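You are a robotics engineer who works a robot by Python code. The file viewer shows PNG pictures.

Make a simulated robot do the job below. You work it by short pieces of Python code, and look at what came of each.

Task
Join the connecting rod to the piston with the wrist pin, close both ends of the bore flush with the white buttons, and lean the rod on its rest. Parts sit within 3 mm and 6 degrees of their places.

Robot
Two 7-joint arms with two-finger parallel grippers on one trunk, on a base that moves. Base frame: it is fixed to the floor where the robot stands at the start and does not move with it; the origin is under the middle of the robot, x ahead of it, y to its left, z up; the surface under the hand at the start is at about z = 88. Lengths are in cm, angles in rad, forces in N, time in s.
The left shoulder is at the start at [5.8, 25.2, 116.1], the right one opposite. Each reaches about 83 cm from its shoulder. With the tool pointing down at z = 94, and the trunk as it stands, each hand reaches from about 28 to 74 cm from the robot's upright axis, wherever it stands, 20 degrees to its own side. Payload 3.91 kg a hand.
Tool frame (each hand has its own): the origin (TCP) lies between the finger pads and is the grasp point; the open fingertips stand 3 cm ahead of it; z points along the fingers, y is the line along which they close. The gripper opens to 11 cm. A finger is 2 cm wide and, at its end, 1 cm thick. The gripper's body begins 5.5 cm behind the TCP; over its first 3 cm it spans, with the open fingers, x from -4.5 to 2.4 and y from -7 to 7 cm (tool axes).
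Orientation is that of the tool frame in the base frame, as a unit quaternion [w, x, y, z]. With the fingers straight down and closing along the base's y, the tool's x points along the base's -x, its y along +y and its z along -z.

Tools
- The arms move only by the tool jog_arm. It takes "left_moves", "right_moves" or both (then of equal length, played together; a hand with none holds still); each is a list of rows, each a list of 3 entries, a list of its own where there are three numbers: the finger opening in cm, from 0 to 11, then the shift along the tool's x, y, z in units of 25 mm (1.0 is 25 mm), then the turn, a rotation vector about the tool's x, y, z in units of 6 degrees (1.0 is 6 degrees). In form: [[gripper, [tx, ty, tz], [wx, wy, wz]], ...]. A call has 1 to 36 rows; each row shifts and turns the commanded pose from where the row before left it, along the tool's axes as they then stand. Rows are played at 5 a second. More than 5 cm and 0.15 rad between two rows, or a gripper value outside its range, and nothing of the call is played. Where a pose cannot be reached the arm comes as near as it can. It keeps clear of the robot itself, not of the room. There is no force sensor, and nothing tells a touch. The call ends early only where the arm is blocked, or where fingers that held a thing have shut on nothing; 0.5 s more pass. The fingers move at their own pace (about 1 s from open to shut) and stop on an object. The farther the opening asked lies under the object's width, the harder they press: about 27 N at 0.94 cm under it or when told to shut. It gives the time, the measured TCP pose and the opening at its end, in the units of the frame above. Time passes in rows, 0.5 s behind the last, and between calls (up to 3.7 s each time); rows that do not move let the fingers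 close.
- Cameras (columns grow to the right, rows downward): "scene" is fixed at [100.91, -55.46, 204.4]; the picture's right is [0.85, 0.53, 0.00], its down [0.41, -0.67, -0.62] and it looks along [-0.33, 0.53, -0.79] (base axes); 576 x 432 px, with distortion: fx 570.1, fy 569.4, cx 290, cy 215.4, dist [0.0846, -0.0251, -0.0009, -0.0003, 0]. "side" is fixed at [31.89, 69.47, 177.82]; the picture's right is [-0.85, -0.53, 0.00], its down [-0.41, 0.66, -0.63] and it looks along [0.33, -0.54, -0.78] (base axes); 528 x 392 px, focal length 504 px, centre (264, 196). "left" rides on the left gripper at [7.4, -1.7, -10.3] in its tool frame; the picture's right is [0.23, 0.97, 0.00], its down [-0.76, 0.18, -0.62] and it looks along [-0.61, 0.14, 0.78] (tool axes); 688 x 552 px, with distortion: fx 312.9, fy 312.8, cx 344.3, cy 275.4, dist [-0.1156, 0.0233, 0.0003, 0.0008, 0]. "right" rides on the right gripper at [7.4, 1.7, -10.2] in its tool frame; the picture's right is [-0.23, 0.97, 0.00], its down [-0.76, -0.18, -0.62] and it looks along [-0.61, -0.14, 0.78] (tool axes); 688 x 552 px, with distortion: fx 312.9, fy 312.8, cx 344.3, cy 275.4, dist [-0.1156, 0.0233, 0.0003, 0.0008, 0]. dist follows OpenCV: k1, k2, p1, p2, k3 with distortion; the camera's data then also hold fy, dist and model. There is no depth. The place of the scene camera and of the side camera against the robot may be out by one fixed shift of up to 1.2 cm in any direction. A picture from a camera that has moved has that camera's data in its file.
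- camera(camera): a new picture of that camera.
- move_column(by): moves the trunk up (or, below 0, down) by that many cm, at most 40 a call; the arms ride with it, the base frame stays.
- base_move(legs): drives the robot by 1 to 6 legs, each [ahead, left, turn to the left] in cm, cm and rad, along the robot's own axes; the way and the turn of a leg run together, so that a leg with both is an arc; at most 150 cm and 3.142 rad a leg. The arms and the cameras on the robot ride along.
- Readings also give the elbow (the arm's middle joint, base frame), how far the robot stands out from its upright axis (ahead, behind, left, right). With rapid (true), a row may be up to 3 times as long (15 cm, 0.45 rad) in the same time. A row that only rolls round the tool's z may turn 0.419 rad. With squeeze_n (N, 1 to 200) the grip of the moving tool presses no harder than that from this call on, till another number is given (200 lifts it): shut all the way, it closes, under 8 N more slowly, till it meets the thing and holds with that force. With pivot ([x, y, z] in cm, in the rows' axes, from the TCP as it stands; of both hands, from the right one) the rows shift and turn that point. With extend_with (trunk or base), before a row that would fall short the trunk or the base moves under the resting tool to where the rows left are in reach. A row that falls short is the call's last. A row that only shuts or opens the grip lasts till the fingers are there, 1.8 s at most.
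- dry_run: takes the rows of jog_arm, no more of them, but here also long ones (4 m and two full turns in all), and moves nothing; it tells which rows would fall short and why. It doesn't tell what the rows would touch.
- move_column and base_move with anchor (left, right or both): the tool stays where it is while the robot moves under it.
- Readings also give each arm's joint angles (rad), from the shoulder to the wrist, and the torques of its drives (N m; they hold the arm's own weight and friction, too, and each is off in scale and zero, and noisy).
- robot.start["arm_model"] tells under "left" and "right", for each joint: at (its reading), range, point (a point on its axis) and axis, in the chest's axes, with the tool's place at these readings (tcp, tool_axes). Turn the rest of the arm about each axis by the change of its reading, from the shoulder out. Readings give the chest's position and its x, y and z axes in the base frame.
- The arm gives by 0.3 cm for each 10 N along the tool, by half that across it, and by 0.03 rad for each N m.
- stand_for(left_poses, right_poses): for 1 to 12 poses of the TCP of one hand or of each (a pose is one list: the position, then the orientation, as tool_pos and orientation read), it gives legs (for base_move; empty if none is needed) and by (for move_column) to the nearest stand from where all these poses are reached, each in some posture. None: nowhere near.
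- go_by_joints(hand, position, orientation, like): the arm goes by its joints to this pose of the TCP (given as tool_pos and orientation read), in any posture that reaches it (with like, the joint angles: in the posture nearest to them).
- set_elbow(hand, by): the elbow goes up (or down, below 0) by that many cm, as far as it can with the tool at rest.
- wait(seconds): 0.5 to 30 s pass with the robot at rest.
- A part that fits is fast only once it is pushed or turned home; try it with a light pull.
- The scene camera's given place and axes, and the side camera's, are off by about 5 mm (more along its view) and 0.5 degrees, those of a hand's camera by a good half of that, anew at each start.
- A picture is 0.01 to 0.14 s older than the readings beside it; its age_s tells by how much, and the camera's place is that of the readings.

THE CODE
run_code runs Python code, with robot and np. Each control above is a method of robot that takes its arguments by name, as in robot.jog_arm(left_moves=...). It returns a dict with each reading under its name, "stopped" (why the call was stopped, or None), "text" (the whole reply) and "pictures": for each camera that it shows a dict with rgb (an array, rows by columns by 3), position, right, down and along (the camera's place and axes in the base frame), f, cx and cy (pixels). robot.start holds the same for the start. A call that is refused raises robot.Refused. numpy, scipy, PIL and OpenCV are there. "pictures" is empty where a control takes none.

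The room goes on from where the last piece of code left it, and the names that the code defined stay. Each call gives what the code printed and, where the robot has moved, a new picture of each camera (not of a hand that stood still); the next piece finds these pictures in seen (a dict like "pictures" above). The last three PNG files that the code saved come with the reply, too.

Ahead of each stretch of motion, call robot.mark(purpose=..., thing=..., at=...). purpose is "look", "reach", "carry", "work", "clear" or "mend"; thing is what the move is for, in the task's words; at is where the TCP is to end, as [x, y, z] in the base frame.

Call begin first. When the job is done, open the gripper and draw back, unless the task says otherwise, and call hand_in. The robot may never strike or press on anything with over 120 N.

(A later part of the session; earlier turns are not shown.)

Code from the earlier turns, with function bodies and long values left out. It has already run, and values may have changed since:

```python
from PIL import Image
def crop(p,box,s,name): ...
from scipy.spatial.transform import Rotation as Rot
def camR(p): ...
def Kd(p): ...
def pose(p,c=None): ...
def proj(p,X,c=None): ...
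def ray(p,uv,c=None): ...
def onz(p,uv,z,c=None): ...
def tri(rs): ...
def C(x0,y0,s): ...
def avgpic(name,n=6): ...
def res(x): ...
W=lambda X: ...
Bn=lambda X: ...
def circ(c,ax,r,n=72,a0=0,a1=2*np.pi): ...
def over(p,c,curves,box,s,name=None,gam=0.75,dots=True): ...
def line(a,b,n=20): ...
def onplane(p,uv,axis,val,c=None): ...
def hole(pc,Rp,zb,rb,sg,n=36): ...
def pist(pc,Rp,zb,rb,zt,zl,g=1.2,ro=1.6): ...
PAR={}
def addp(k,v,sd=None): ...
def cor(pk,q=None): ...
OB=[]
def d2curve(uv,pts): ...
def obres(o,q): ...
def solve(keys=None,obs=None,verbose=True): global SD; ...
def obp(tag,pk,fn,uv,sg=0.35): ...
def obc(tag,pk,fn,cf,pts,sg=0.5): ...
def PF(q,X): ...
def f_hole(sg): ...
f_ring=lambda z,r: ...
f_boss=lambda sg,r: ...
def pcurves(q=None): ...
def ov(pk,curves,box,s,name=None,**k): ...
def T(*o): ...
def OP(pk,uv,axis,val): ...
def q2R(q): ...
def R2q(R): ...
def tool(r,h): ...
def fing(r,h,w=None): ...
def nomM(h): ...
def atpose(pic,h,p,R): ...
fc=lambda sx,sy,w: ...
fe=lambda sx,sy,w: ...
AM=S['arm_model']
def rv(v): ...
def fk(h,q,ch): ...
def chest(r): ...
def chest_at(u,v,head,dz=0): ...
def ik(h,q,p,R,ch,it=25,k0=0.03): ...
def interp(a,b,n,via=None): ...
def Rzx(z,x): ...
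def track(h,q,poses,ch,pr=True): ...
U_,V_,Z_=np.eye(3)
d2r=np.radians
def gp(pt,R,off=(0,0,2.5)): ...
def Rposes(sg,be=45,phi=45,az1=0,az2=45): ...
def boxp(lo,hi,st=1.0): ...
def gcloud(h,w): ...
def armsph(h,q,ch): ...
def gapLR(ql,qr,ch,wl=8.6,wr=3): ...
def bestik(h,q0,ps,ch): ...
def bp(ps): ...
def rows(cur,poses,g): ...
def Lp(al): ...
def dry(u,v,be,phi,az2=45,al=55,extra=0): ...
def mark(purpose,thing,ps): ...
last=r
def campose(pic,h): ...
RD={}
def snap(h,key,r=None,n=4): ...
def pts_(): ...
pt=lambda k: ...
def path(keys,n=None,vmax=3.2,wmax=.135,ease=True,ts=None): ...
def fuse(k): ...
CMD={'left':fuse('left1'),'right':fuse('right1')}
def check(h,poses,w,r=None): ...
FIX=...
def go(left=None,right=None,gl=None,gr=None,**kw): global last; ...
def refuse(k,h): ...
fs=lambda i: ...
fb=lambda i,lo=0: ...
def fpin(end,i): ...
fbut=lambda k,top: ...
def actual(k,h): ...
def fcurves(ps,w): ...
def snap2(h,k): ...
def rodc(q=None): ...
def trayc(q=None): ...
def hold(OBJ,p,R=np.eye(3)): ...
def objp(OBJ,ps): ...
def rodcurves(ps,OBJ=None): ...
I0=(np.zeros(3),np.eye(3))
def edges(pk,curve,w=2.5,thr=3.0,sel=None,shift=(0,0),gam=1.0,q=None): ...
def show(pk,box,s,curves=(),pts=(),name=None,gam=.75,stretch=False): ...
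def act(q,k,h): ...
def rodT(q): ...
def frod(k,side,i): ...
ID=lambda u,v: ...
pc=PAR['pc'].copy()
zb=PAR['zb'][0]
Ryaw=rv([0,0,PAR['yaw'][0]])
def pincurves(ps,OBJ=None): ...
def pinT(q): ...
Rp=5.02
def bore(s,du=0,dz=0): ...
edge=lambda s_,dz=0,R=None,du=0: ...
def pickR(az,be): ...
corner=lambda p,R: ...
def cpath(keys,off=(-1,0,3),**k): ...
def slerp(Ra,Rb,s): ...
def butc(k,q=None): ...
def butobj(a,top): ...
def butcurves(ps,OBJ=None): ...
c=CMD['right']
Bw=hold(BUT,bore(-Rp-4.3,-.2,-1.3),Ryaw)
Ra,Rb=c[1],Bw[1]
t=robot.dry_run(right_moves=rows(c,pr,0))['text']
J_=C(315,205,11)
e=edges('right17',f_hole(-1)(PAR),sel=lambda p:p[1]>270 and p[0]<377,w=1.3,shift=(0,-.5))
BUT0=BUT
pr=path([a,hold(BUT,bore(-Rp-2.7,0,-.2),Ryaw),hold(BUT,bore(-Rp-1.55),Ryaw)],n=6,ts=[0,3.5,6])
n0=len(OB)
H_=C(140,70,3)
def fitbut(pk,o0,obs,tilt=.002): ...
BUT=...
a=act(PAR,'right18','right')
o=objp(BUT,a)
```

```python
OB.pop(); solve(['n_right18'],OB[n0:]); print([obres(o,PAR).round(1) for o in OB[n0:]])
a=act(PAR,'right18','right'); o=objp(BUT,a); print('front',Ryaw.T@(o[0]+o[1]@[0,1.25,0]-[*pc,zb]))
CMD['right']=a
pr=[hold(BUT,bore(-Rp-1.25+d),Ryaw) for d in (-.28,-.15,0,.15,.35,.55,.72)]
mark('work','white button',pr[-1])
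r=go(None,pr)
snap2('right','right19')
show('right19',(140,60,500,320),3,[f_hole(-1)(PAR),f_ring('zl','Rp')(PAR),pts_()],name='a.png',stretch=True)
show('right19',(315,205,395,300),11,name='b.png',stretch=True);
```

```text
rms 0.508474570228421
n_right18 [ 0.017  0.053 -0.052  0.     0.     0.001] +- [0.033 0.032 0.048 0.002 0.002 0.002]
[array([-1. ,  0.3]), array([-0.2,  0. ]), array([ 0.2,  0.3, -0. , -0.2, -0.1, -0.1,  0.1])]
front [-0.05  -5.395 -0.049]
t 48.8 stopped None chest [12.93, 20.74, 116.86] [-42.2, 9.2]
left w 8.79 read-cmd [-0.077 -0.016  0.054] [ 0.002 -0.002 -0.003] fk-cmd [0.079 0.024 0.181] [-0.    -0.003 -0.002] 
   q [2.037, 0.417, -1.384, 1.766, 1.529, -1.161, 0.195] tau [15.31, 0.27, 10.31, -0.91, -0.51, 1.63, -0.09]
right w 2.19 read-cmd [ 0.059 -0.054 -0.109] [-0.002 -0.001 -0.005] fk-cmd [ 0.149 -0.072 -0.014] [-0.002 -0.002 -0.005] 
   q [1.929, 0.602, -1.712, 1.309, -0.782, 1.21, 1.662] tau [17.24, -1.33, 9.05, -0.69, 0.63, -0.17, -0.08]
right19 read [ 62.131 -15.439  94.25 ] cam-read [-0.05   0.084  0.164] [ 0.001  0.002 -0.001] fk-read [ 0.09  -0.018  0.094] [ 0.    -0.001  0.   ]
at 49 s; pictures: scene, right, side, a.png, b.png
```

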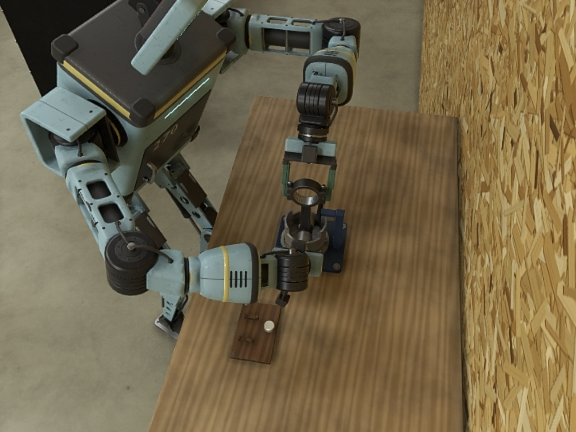

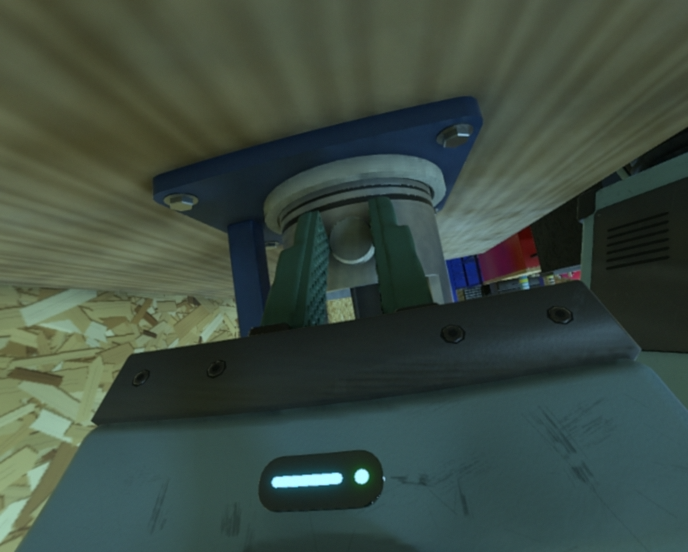

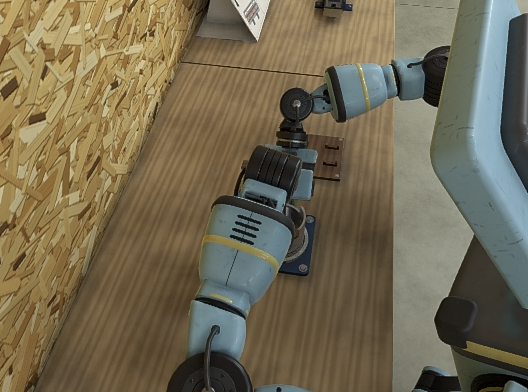

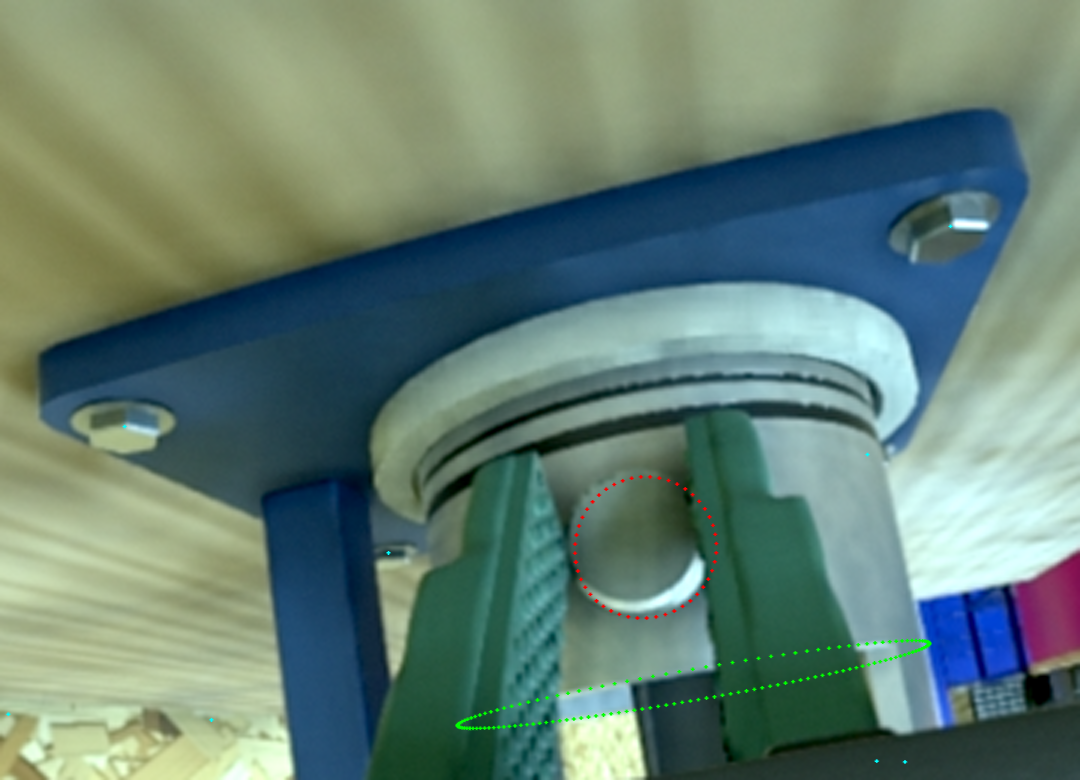

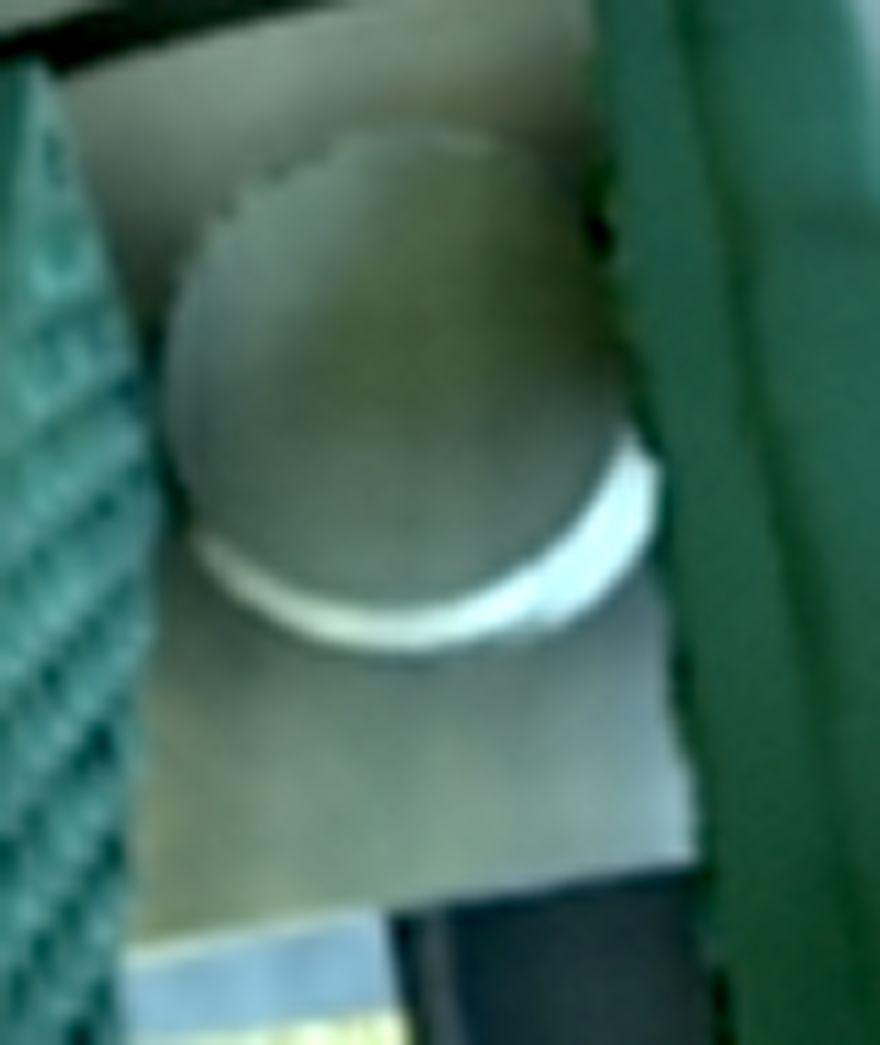

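```python
c=CMD['right']; RPi=c[1]; print(Ryaw.T@(c[0]+c[1]@[-1,0,3]-[*pc,zb]))
mark('work','white button',edge(-4.88))
pr=[c,edge(-5.45,-.05),edge(-5.95,0),edge(-5.95,0),edge(-5.65,.03),edge(-5.35,.03),edge(-5.08,.03),edge(-4.88,.03)]
r=go(None,pr,gr=[3.0]*3+[1.3]*5)
snap2('right','right20')
show('right20',(140,60,500,320),3,[f_hole(-1)(PAR),f_ring('zl','Rp')(PAR),pts_()],name='a.png',stretch=True)
show('right20',(315,205,395,300),11,name='b.png',stretch=True);
```

```text
[ 0.02  -4.972 -0.088]
t 51.6 stopped None chest [12.93, 20.74, 116.86] [-42.2, 9.2]
left w 8.79 read-cmd [-0.077 -0.016  0.064] [ 0.002 -0.002 -0.003] fk-cmd [0.114 0.018 0.189] [-0.    -0.004  0.   ] 
   q [2.037, 0.417, -1.384, 1.766, 1.527, -1.161, 0.197] tau [15.43, 0.31, 10.22, -0.73, -0.45, 1.56, -0.05]
right w 1.29 read-cmd [ 0.05  -0.167 -0.147] [-0.002 -0.001 -0.005] fk-cmd [ 0.051 -0.058 -0.016] [-0.002  0.    -0.004] 
   q [1.93, 0.604, -1.71, 1.316, -0.784, 1.211, 1.669] tau [17.15, -1.56, 9.12, -0.64, 0.56, -0.35, -0.12]
right20 read [ 62.101 -15.459  94.33 ] cam-read [-0.012  0.274  0.198] [ 0.002  0.003 -0.001] fk-read [0.002 0.109 0.131] [0.    0.002 0.001]
at 52 s; pictures: scene, right, side, a.png, b.png
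```

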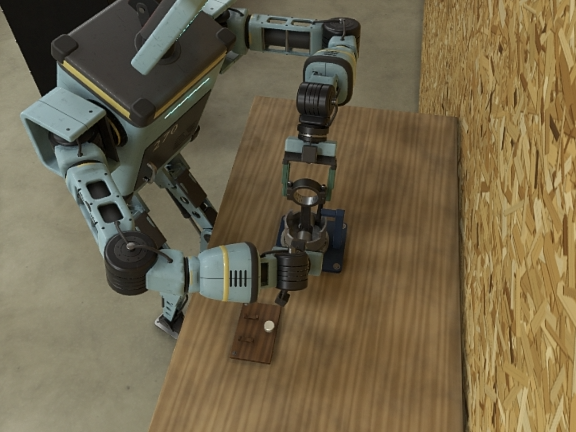

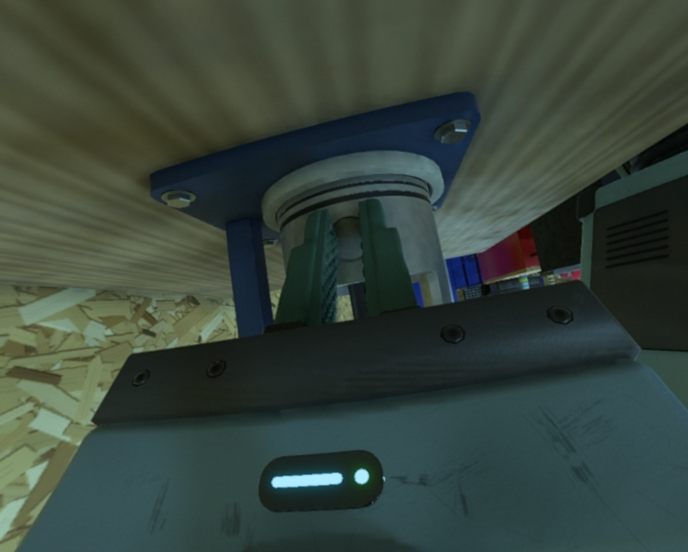

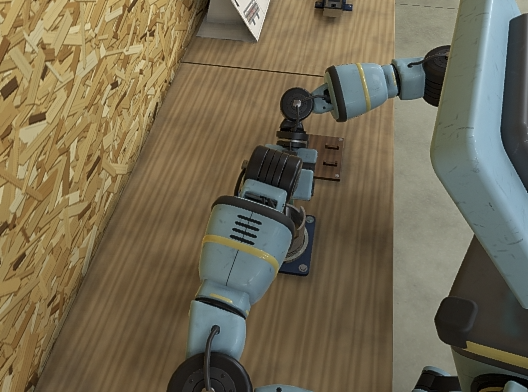

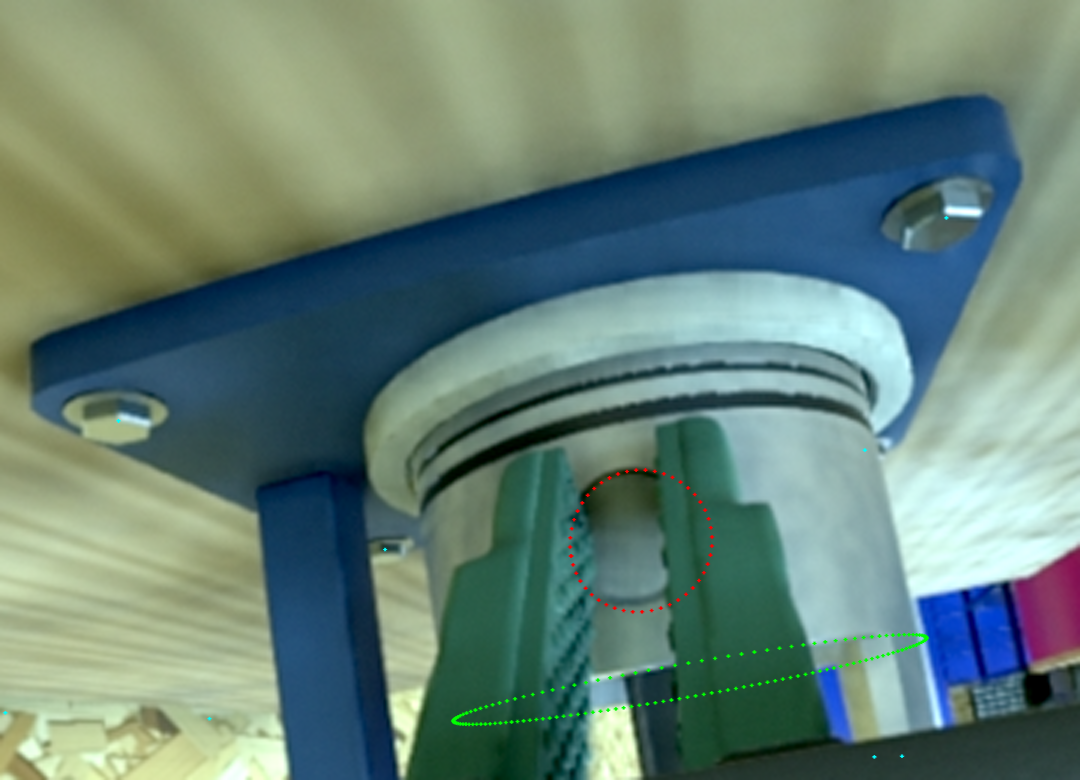

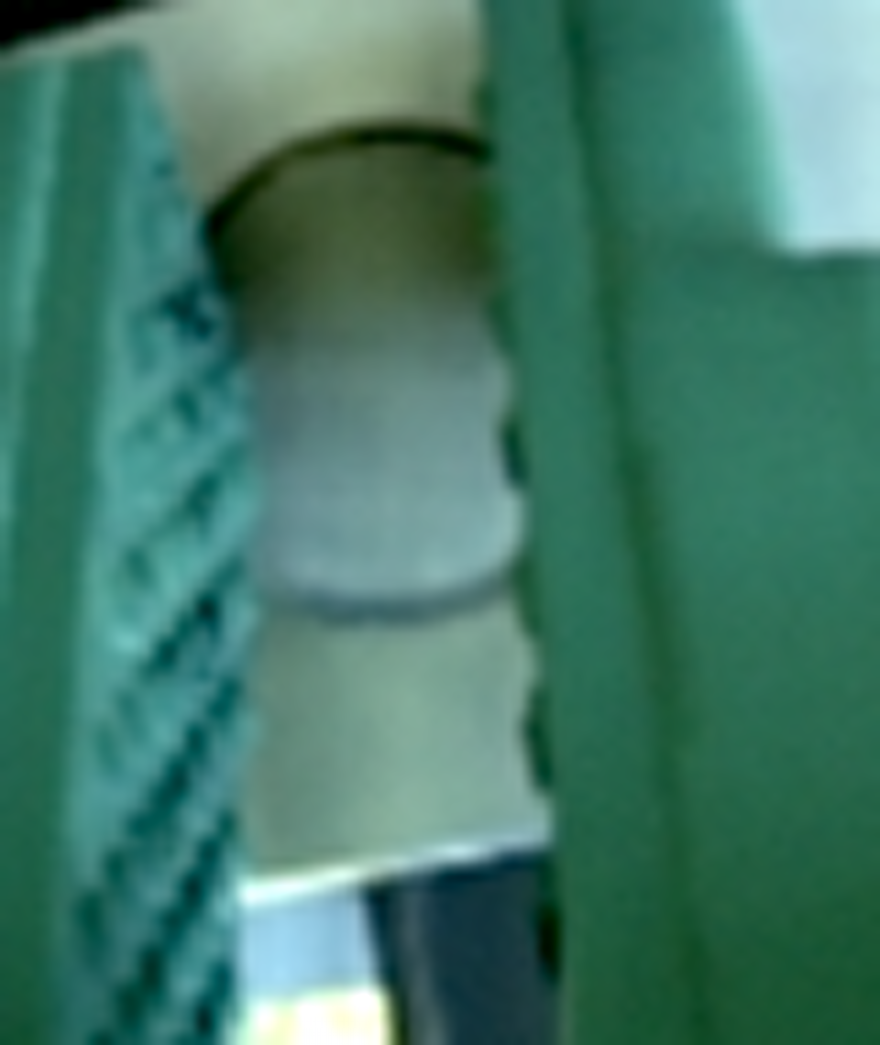

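```python
B1=PAR['but1'].copy(); c=CMD['right']
def insR(be,phi): b=d2r(be); ph=d2r(phi); return Ryaw@Rzx([np.sin(b)*np.sin(ph),-np.cos(b),-np.sin(b)*np.cos(ph)],V_)
def plan2(az,be,phi):
    Ra=pickR(az,be); Rb=insR(be,phi)
    k1=[c,edge(-7.0,.1),corner([61.3,-21,95],slerp(RPi,Ra,.3)),corner([58.5,-30.5,94.5],slerp(RPi,Ra,.88)),corner(B1+[0,0,1.3],Ra)]
    g=corner(B1-[0,0,.55],Ra)
    k2=[g,corner(B1+[0,0,1.6],Ra),corner([54.5,-22,95.5],slerp(Ra,Rb,.12)),corner([52.8,-8,95.5],slerp(Ra,Rb,.35)),corner([56.5,.8,94.5],slerp(Ra,Rb,.7)),corner(bore(Rp+3,0,0),Rb)]
    return k1,k2,Ra,Rb
for az,be,phi in [(15,50,45),(15,52,50),(15,55,45),(15,55,50),(15,58,45),(15,55,38)]:
    k1,k2,Ra,Rb=plan2(az,be,phi); end=corner(bore(Rp-.3),Rb)
    g=gcloud('right',3)@end[1].T+end[0]
    print((az,be,phi),'zmin %.1f'%g[:,2].min(),robot.dry_run(right_moves=rows(c,k1[1:]+k2+[end],3))['text'][:200])
    q=last['right_joint angles']; ch=chest(last); rg=np.array(AM['right']['range']); mm=9
    for p,R in cpath(k1)+cpath(k2)+[end]:
        q,e=ik('right',q,p,R,ch); mm=min(mm,np.minimum(q-rg[:,0],rg[:,1]-q).min())
    print('    ',q.round(2),round(mm,2),np.round(gapLR(last['left_joint angles'],q,ch),1))
```

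```text
(15, 50, 45) zmin 90.4 every row is in reach
     [ 2.23 -0.21 -2.12  1.76 -2.09  1.73  0.36] 0.07 [4.3 2.1]
(15, 52, 50) zmin 90.3 every row is in reach
     [ 2.23 -0.2  -2.14  1.81 -2.17  1.73  0.45] 0.04 [4.9 2.8]
(15, 55, 45) zmin 90.5 every row is in reach
     [ 2.23 -0.14 -2.09  1.83 -2.15  1.69  0.35] 0.03 [4.4 1.9]
(15, 55, 50) zmin 90.4 every row is in reach
     [ 2.23 -0.15 -2.12  1.85 -2.21  1.71  0.44] 0.02 [4.9 2.7]
(15, 58, 45) zmin 90.5 every row is in reach
     [ 2.22 -0.09 -2.07  1.87 -2.19  1.67  0.33] 0.01 [4.3 1.9]
(15, 55, 38) zmin 90.6 every row is in reach
     [ 2.22 -0.12 -2.05  1.78 -2.06  1.67  0.21] 0.05 [3.2 0.7]
at 52 s; pictures: scene, side
```

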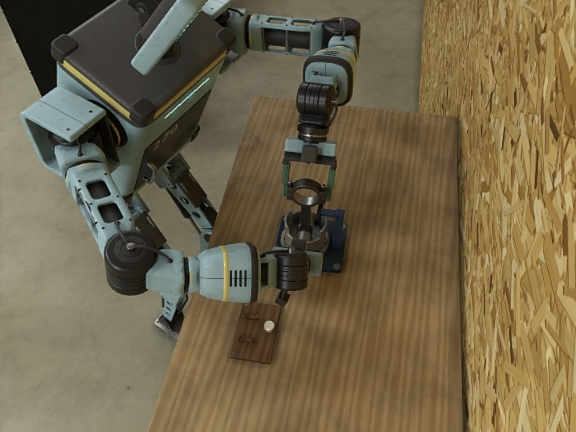

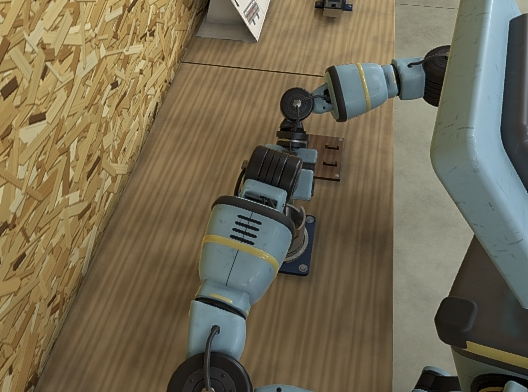

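```python
k1,k2,RB2,RI2=plan2(15,52,48)
pr=cpath(k1,ts=[0,2.3,9,18,21.5],wmax=.134); print(len(pr)); check('right',pr[2:],3.6)
q=last['right_joint angles']; ch=chest(last)
for i,(p,R) in enumerate(pr):
    q,e=ik('right',q,p,R,ch)
    if i%3==0: print(q.round(2),np.round(gapLR(last['left_joint angles'],q,ch),1))
t=robot.dry_run(right_moves=rows(c,pr,3.6))['text']; print(t)
if 'every row' in t:
    mark('reach','white button',k2[0])
    r=go(None,pr,gr=[1.3]*3+[3.6]*(len(pr)-3))
    snap2('right','right21');snap('scene','scene21');snap('side','side21')
    show('right21',(190,150,530,345),4,butc('but1')+[pts_()],name='a.png')
    show('scene21',(280,225,325,265),20,name='b.png',stretch=True)
    show('scene21',(235,295,290,345),16,fcurves(RD['right21']['pose'],3.7)+[fbut('but1',2)(PAR)[::2]],name='c.png');
```

```text
26
right umax 68.1 zmin 91.5 jmarg 0.57 fixture 1.9 [ 1.69  1.26 -1.52  1.93 -1.81  0.47  0.08]
[ 1.92  0.61 -1.7   1.31 -0.79  1.22  1.66] [ 9.7 15. ]
[ 1.91  0.62 -1.66  1.26 -0.81  1.28  1.62] [11.6 16.9]
[ 1.93  0.65 -1.64  1.28 -0.91  1.31  1.5 ] [12.8 18.1]
[ 1.98  0.72 -1.61  1.39 -1.09  1.29  1.32] [13.  18.8]
[ 1.99  0.82 -1.6   1.57 -1.31  1.19  1.11] [13.4 18.8]
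[ 1.96  0.96 -1.57  1.76 -1.54  1.05  0.87] [14.1 19.6]
[ 1.89  1.1  -1.54  1.89 -1.71  0.87  0.6 ] [16.9 21.7]
[ 1.81  1.21 -1.52  1.94 -1.79  0.69  0.34] [18.8 24.3]
[ 1.7   1.26 -1.52  1.94 -1.81  0.5   0.12] [21.  26.4]
every row is in reach
t 57.2 stopped None chest [12.85, 20.75, 117.08] [-42.2, 9.2]
left w 8.79 read-cmd [-0.068 -0.019  0.064] [-0.001 -0.003 -0.   ] fk-cmd [0.054 0.014 0.286] [-0.002 -0.005 -0.002] 
   q [2.033, 0.417, -1.386, 1.766, 1.525, -1.157, 0.195] tau [15.26, 0.65, 10.23, -0.65, -0.46, 1.55, -0.09]
right w 3.61 read-cmd [-0.001 -0.084  0.031] [ 0.001 -0.003 -0.002] fk-cmd [ 0.088 -0.067  0.061] [ 0.001  0.    -0.002] 
   q [1.92, 1.25, -1.799, 1.923, -1.801, 0.393, 0.124] tau [10.86, 0.1, 9.68, 0.19, -0.07, -0.91, -0.12]
right21 read [ 56.027 -33.001  94.2  ] cam-read [ 0.037  0.006 -0.139] [ 0.002  0.005 -0.   ] fk-read [0.088 0.018 0.03 ] [0.    0.003 0.001]
at 57 s; pictures: scene, right, side, a.png, b.png, c.png
```

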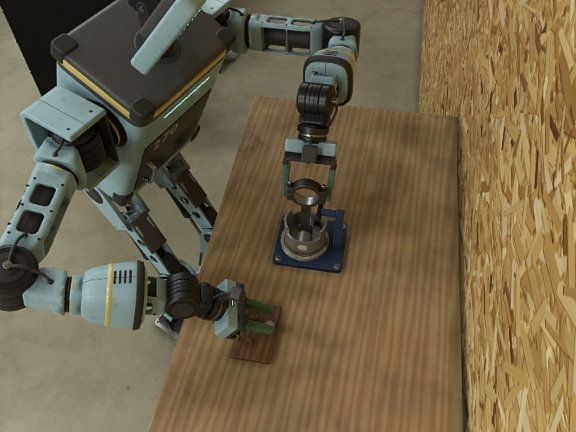

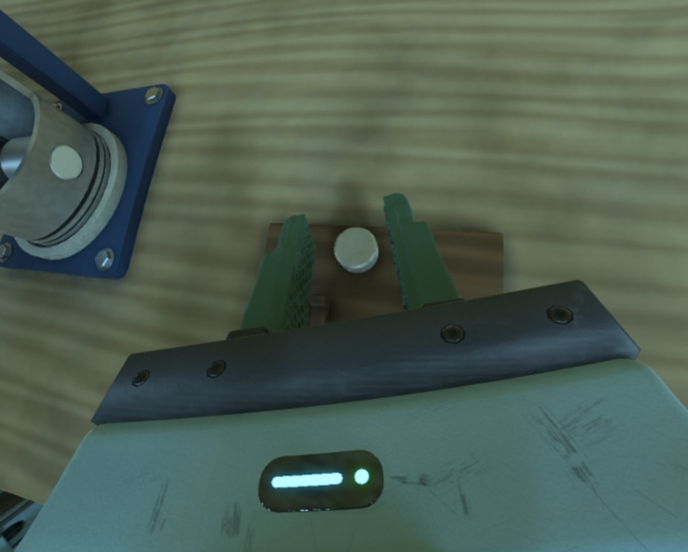

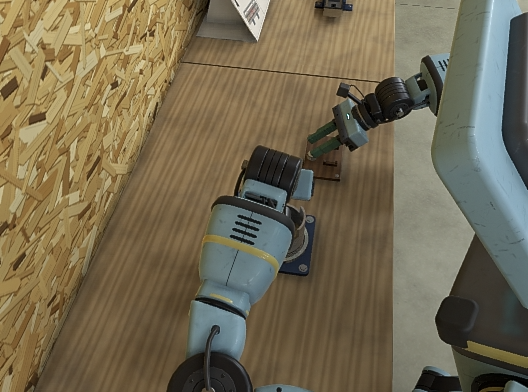

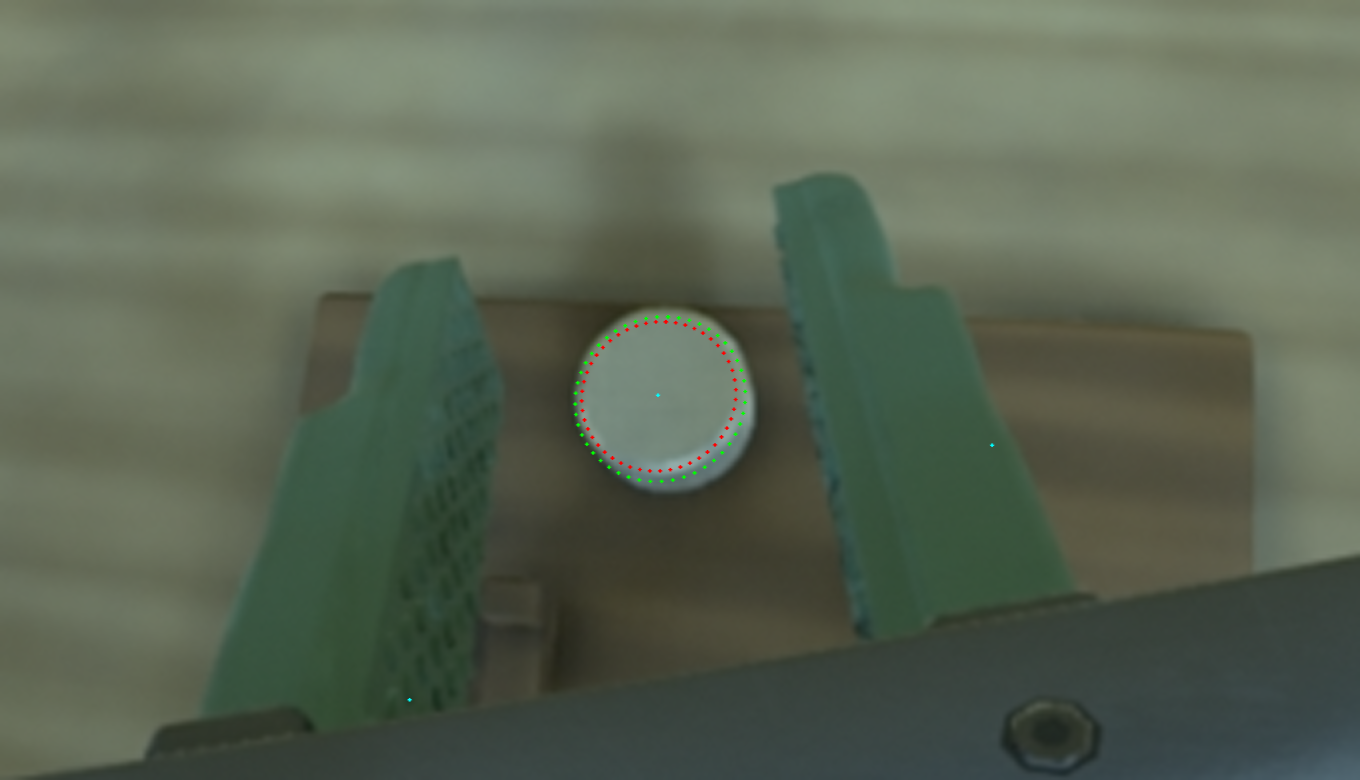

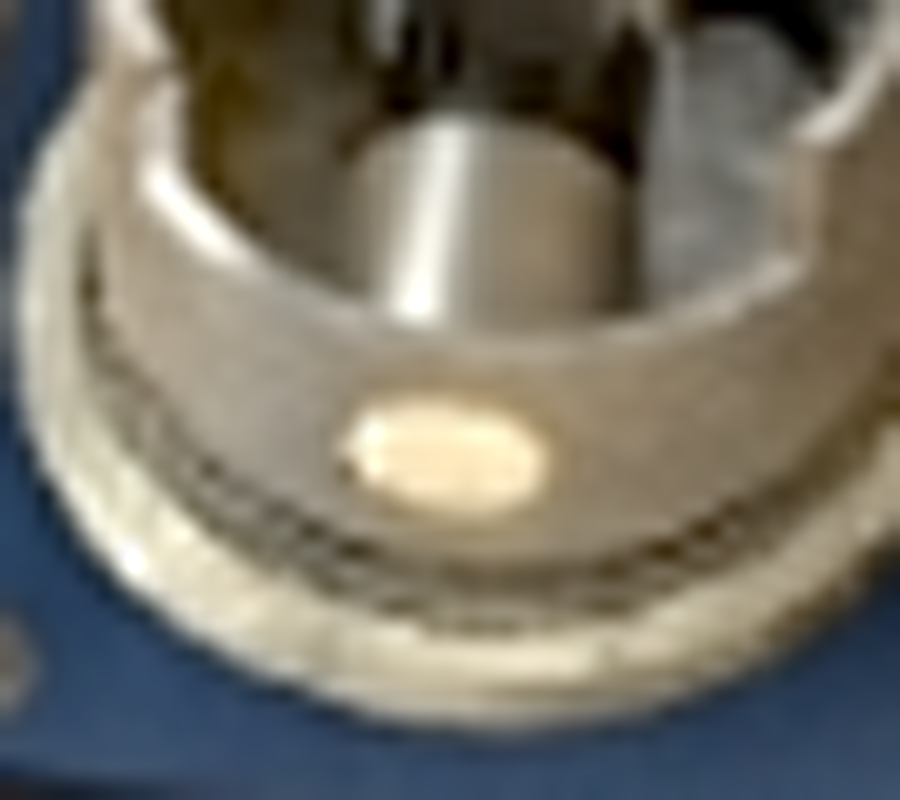

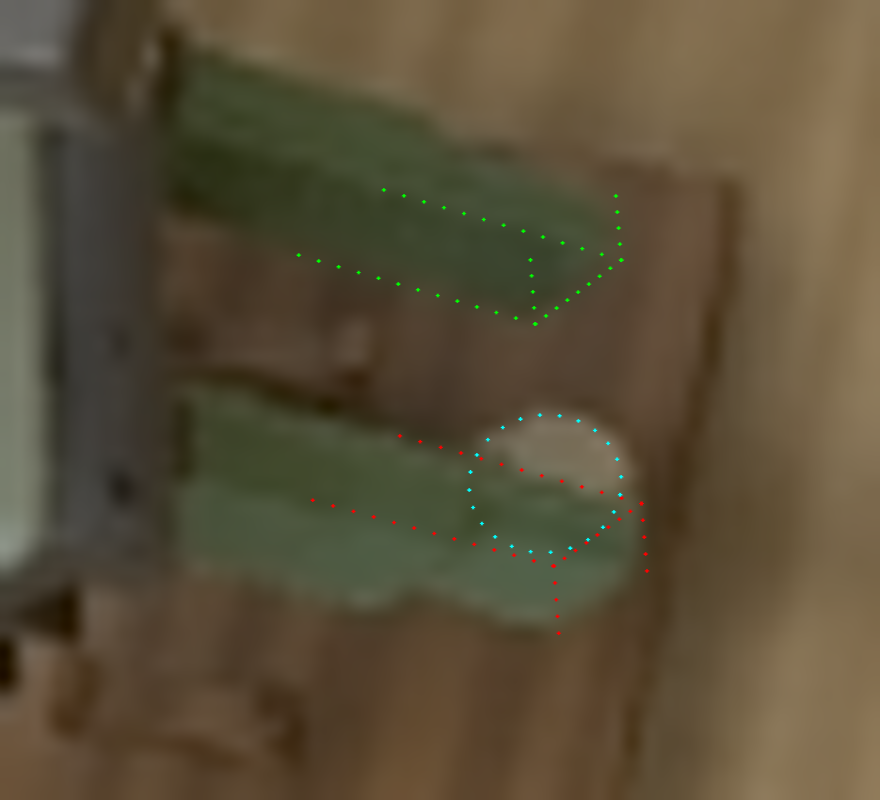

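```python
n0=len(OB); PAR['br'][0]=1.19
e=edges('right21',fbut('but1',1)(PAR),sel=lambda p:p[1]<240 or p[0]<338,shift=(.8,-1.5))
obc('b1','right21',fbut('but1',1),ID,e,1.0)
e2=edges('right21',fbut('but1',0)(PAR),sel=lambda p:p[1]>255 and p[0]>345,shift=(.8,-1.5));obc('b1','right21',fbut('but1',0),ID,e2,1.0)
obp('b_fm','right21',pt('b_fm'),(153.8,95.5),1.);obp('b_nm','right21',pt('b_nm'),(105.3,259.5),1.)
solve(['n_right21'],OB[n0:]); print([obres(o,PAR).round(1) for o in OB[n0:]])
a=act(PAR,'right21','right'); print(a[0]-CMD['right'][0],Rot.from_matrix(a[1]@CMD['right'][1].T).as_rotvec(),a[0]+a[1]@[-1,0,3]-B1)
show('right21',(0,75,185,285),5,[pts_(),f_hole(-1)(PAR)[::2]],name='b.png')
CMD['right']=a
pr=[corner(B1+[0,0,d],RB2) for d in (.9,.3,-.25,-.55)]
r=go(None,pr)
snap2('right','right22')
show('right22',(255,180,475,340),5,butc('but1')[1:]+[fbut('but1',0)(PAR)],name='a.png');
```

```text
rms 0.3009730113814138
n_right21 [-0.021  0.092 -0.087  0.     0.001 -0.001] +- [0.034 0.034 0.06  0.002 0.002 0.002]
[array([-0.4, -0.3,  0.1,  0.2,  0.1,  0.1, -0.2, -0. , -0. , -0. , -0.2, -0.3, -0. ,  0.1,  0. ,  0.1, -0. ,  0. ,  0. ,  0.2,  0.1,  0. ,  0.2,
        0.2,  0.1, -0.2, -0.4]), array([-0.2, -0.1, -0.1, -0. , -0.2, -0.2, -0.2, -0.1, -0.3, -0.2, -0.2, -0.2, -0.2, -0.1, -0.1, -0.1]), array([-0.2, -0.8]), array([-0.3, -0.3])]
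[-0.073 -0.069  0.063] [ 0.003  0.    -0.003] [-0.072 -0.066  1.364]
t 58.3 stopped None chest [12.85, 20.75, 117.08] [-42.2, 9.2]
left w 8.79 read-cmd [-0.068 -0.019  0.064] [-0.001 -0.003 -0.   ] fk-cmd [0.055 0.014 0.291] [-0.002 -0.005 -0.002] 
   q [2.033, 0.417, -1.386, 1.766, 1.525, -1.157, 0.195] tau [15.21, 0.79, 10.29, -0.67, -0.4, 1.57, -0.07]
right w 3.61 read-cmd [ 0.187  0.034 -0.029] [ 0.002 -0.001  0.001] fk-cmd [ 0.172  0.06  -0.041] [ 0.    -0.    -0.001] 
   q [1.874, 1.232, -1.803, 1.902, -1.852, 0.353, 0.15] tau [10.77, 0.98, 9.41, -0.11, -0.24, -0.9, -0.07]
right22 read [ 56.215 -32.883  92.29 ] cam-read [-0.187  0.119 -0.07 ] [ 0.002  0.003 -0.002] fk-read [-0.016  0.026 -0.012] [-0.002  0.001 -0.001]
at 58 s; pictures: scene, right, side, b.png, a.png
```

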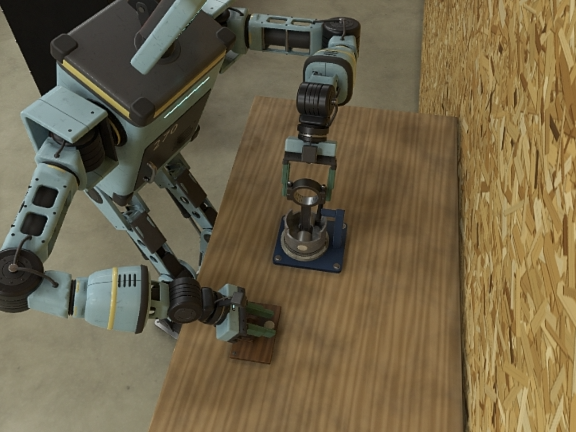

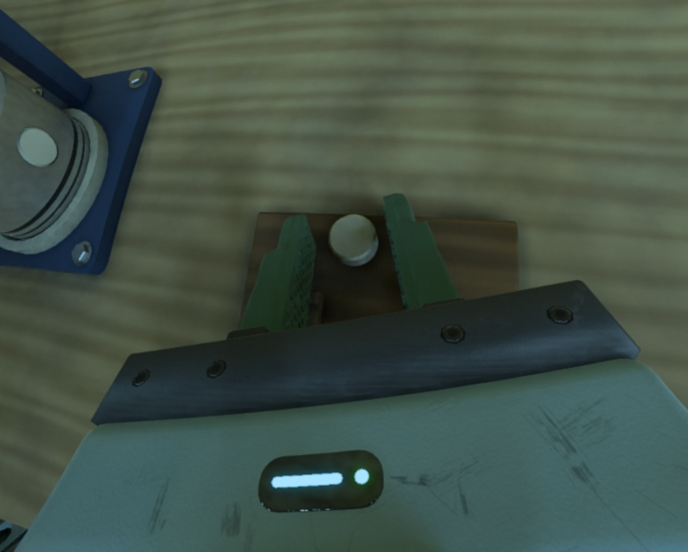

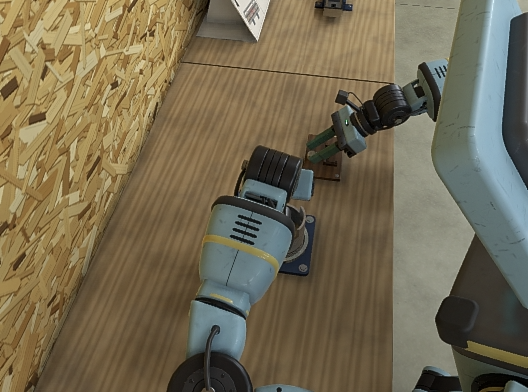

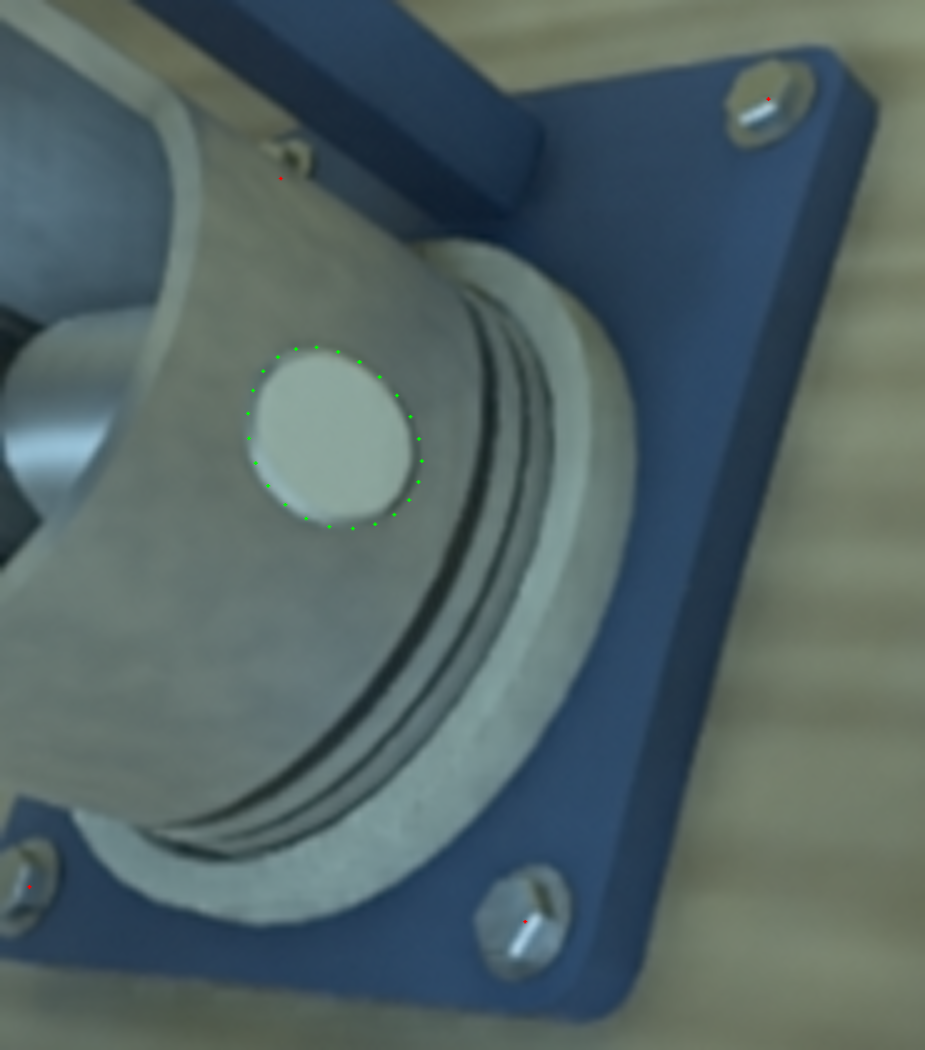

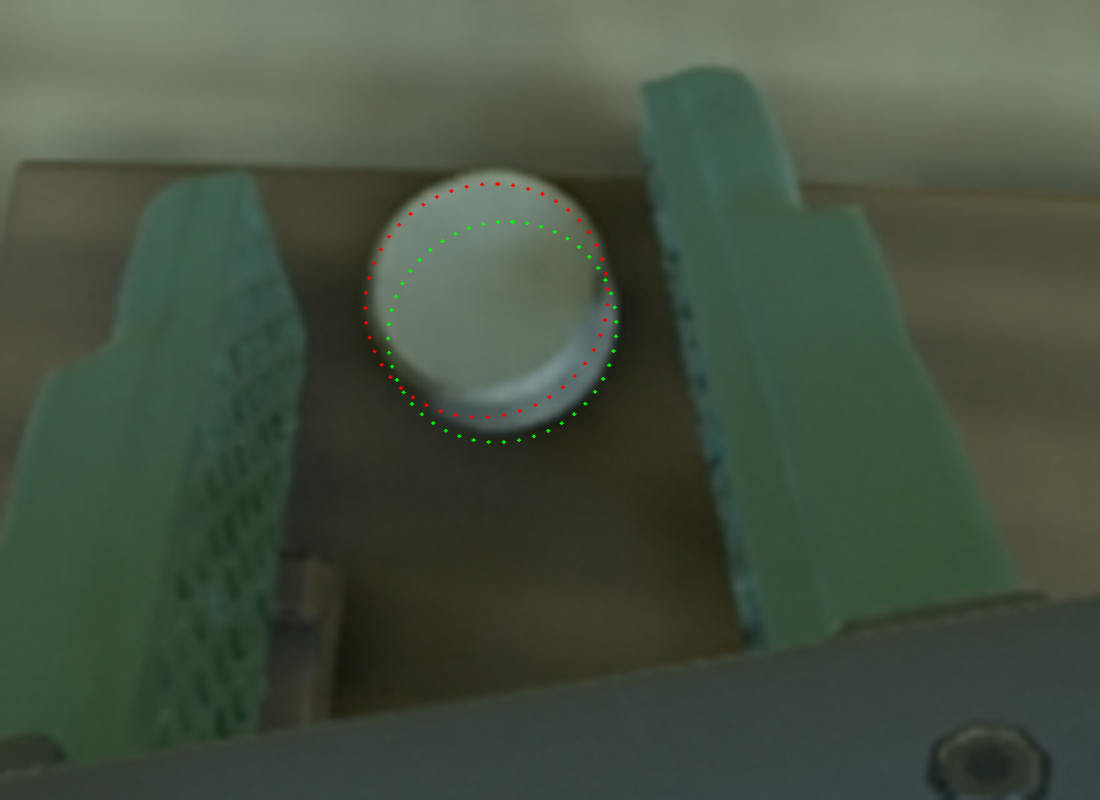

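```python
n0=len(OB)
e=edges('right22',fbut('but1',1)(PAR),sel=lambda p:p[1]<230 or p[0]<332,shift=(.6,-2.3));obc('b1','right22',fbut('but1',1),ID,e,1.0)
e2=edges('right22',fbut('but1',0)(PAR),sel=lambda p:p[1]>250 and p[0]>345,shift=(.6,-2.3));obc('b1','right22',fbut('but1',0),ID,e2,1.0)
solve(['n_right22'],OB[n0:]); print([obres(o,PAR).round(1) for o in OB[n0:]])
a=act(PAR,'right22','right'); print(a[0]-CMD['right'][0],a[0]+a[1]@[-1,0,3]-B1)
BUT=BUT0=butobj(a,B1)
r=go(None,[CMD['right']],gr=0)
snap2('right','right23')
a_=show('right22T',(310,195,395,285),7,butcurves(I0)[1:]);b_=show('right23T',(310,195,395,285),7,butcurves(I0)[1:])
Image.fromarray(np.hstack([a_,b_])).save('a.png')
c=CMD['right']; Ra=c[1]
yb=RI2@BUT[1][:,1]; RI2=rv(np.cross(yb,-Ryaw[:,1]))@RI2; RO2=RI2@BUT[1]; Rb=RI2
Bw=hold(BUT,bore(Rp+3.6,0,0),RO2)
k2=[c,(c[0]+[0,0,2.0],Ra),corner([55.2,-22,95.5],slerp(Ra,Rb,.14)),corner([53.4,-8,96],slerp(Ra,Rb,.42)),corner([56.8,.6,94.6],slerp(Ra,Rb,.76)),Bw]
pr=cpath(k2,ts=[0,2.3,7.5,13,18,23],n=25); check('right',pr,2.2)
q=last['right_joint angles']; ch=chest(last)
for i,ps in enumerate(pr):
    q,e=ik('right',q,*ps,ch)
    if i%2==0: print(q.round(2),np.round(gapLR(last['left_joint angles'],q,ch),1),round(FIX.query(np.vstack(butcurves(ps)))[0].min(),1))
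print(max(Rot.from_matrix(b[1]@a_[1].T).magnitude() for a_,b in zip([c]+pr,pr)),robot.dry_run(right_moves=rows(c,pr+[hold(BUT,bore(Rp+.3),RO2)],0))['text'])
```

```text
rms 0.5747319806779241
n_right22 [-0.038  0.117 -0.109  0.001  0.     0.   ] +- [0.032 0.035 0.08  0.002 0.002 0.002]
[array([ 0.1,  0. ,  0.1, -0.1, -0. ,  0.3,  0.3,  0.4,  0.5,  0.2, -0.1, -0.4, -0.9, -0.9, -0.9, -1.2, -1.5, -1.7, -0.8, -0.6, -0.6, -0.4, -0.4,
       -0.3, -0.4, -0.2, -0.1,  0.1]), array([ 0.2,  0.3,  0.2,  0.2, -0.1, -0.1, -0.1, -0.2, -0.1, -0.2, -0.3, -0.4, -0.5])]
[-0.031  0.091  0.028] [-0.034  0.095 -0.523]
t 58.9 stopped None chest [12.84, 20.76, 117.09] [-42.2, 9.2]
left w 8.79 read-cmd [-0.068 -0.019  0.064] [-0.001 -0.003 -0.   ] fk-cmd [0.042 0.029 0.256] [-0.002 -0.004 -0.002] 
   q [2.032, 0.417, -1.386, 1.766, 1.525, -1.157, 0.195] tau [15.19, 0.53, 10.38, -0.83, -0.43, 1.55, -0.09]
right w 2.21 read-cmd [ 0.172  0.051 -0.029] [-0.006 -0.002 -0.001] fk-cmd [0.216 0.105 0.117] [-0.006 -0.002 -0.002] 
   q [1.874, 1.232, -1.799, 1.906, -1.871, 0.358, 0.166] tau [10.84, 0.15, 9.24, 0.15, -0.17, -0.84, -0.12]
right23 read [ 56.2   -32.866  92.29 ] cam-read [-0.063  0.133  0.041] [ 0.     0.003 -0.002] fk-read [0.043 0.054 0.146] [ 0.001  0.    -0.   ]
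right umax 64.2 zmin 90.0 jmarg 0.08 fixture 1.5 [ 2.22 -0.28 -2.11  1.72 -2.1   1.73  0.41]
[ 1.86  1.24 -1.77  1.91 -1.84  0.37  0.13] [22.  26.8] 19.1
[ 1.85  1.26 -1.71  1.93 -1.8   0.41  0.11] [21.4 26.7] 19.1
[ 1.84  1.26 -1.65  2.02 -1.95  0.52  0.25] [19.  24.7] 17.2
[ 1.83  1.23 -1.59  2.19 -2.18  0.71  0.47] [14.3 20.6] 12.8
[ 1.82  1.12 -1.55  2.32 -2.32  0.95  0.6 ] [10.3 16.8] 8.7
[ 1.84  0.94 -1.55  2.41 -2.41  1.24  0.69] [ 4.7 13.4] 5.0
[ 1.89  0.69 -1.6   2.43 -2.43  1.52  0.76] [ 1.2 10.8] 2.7
[ 1.98  0.42 -1.69  2.36 -2.37  1.71  0.8 ] [3.  7.8] 2.3
[ 2.08  0.14 -1.8   2.2  -2.26  1.78  0.8 ] [2.3 6.8] 2.9
[ 2.17 -0.05 -1.91  2.03 -2.16  1.78  0.72] [4.4 5. ] 3.4
[ 2.22 -0.16 -2.    1.92 -2.11  1.75  0.62] [4.1 4.4] 2.8
[ 2.23 -0.24 -2.07  1.8  -2.1   1.73  0.5 ] [4.1 3.5] 2.5
[ 2.22 -0.28 -2.11  1.72 -2.1   1.73  0.41] [4.1 3.1] 2.5
0.11354441416551596 every row is in reach
at 59 s; pictures: scene, right, side, a.png
```

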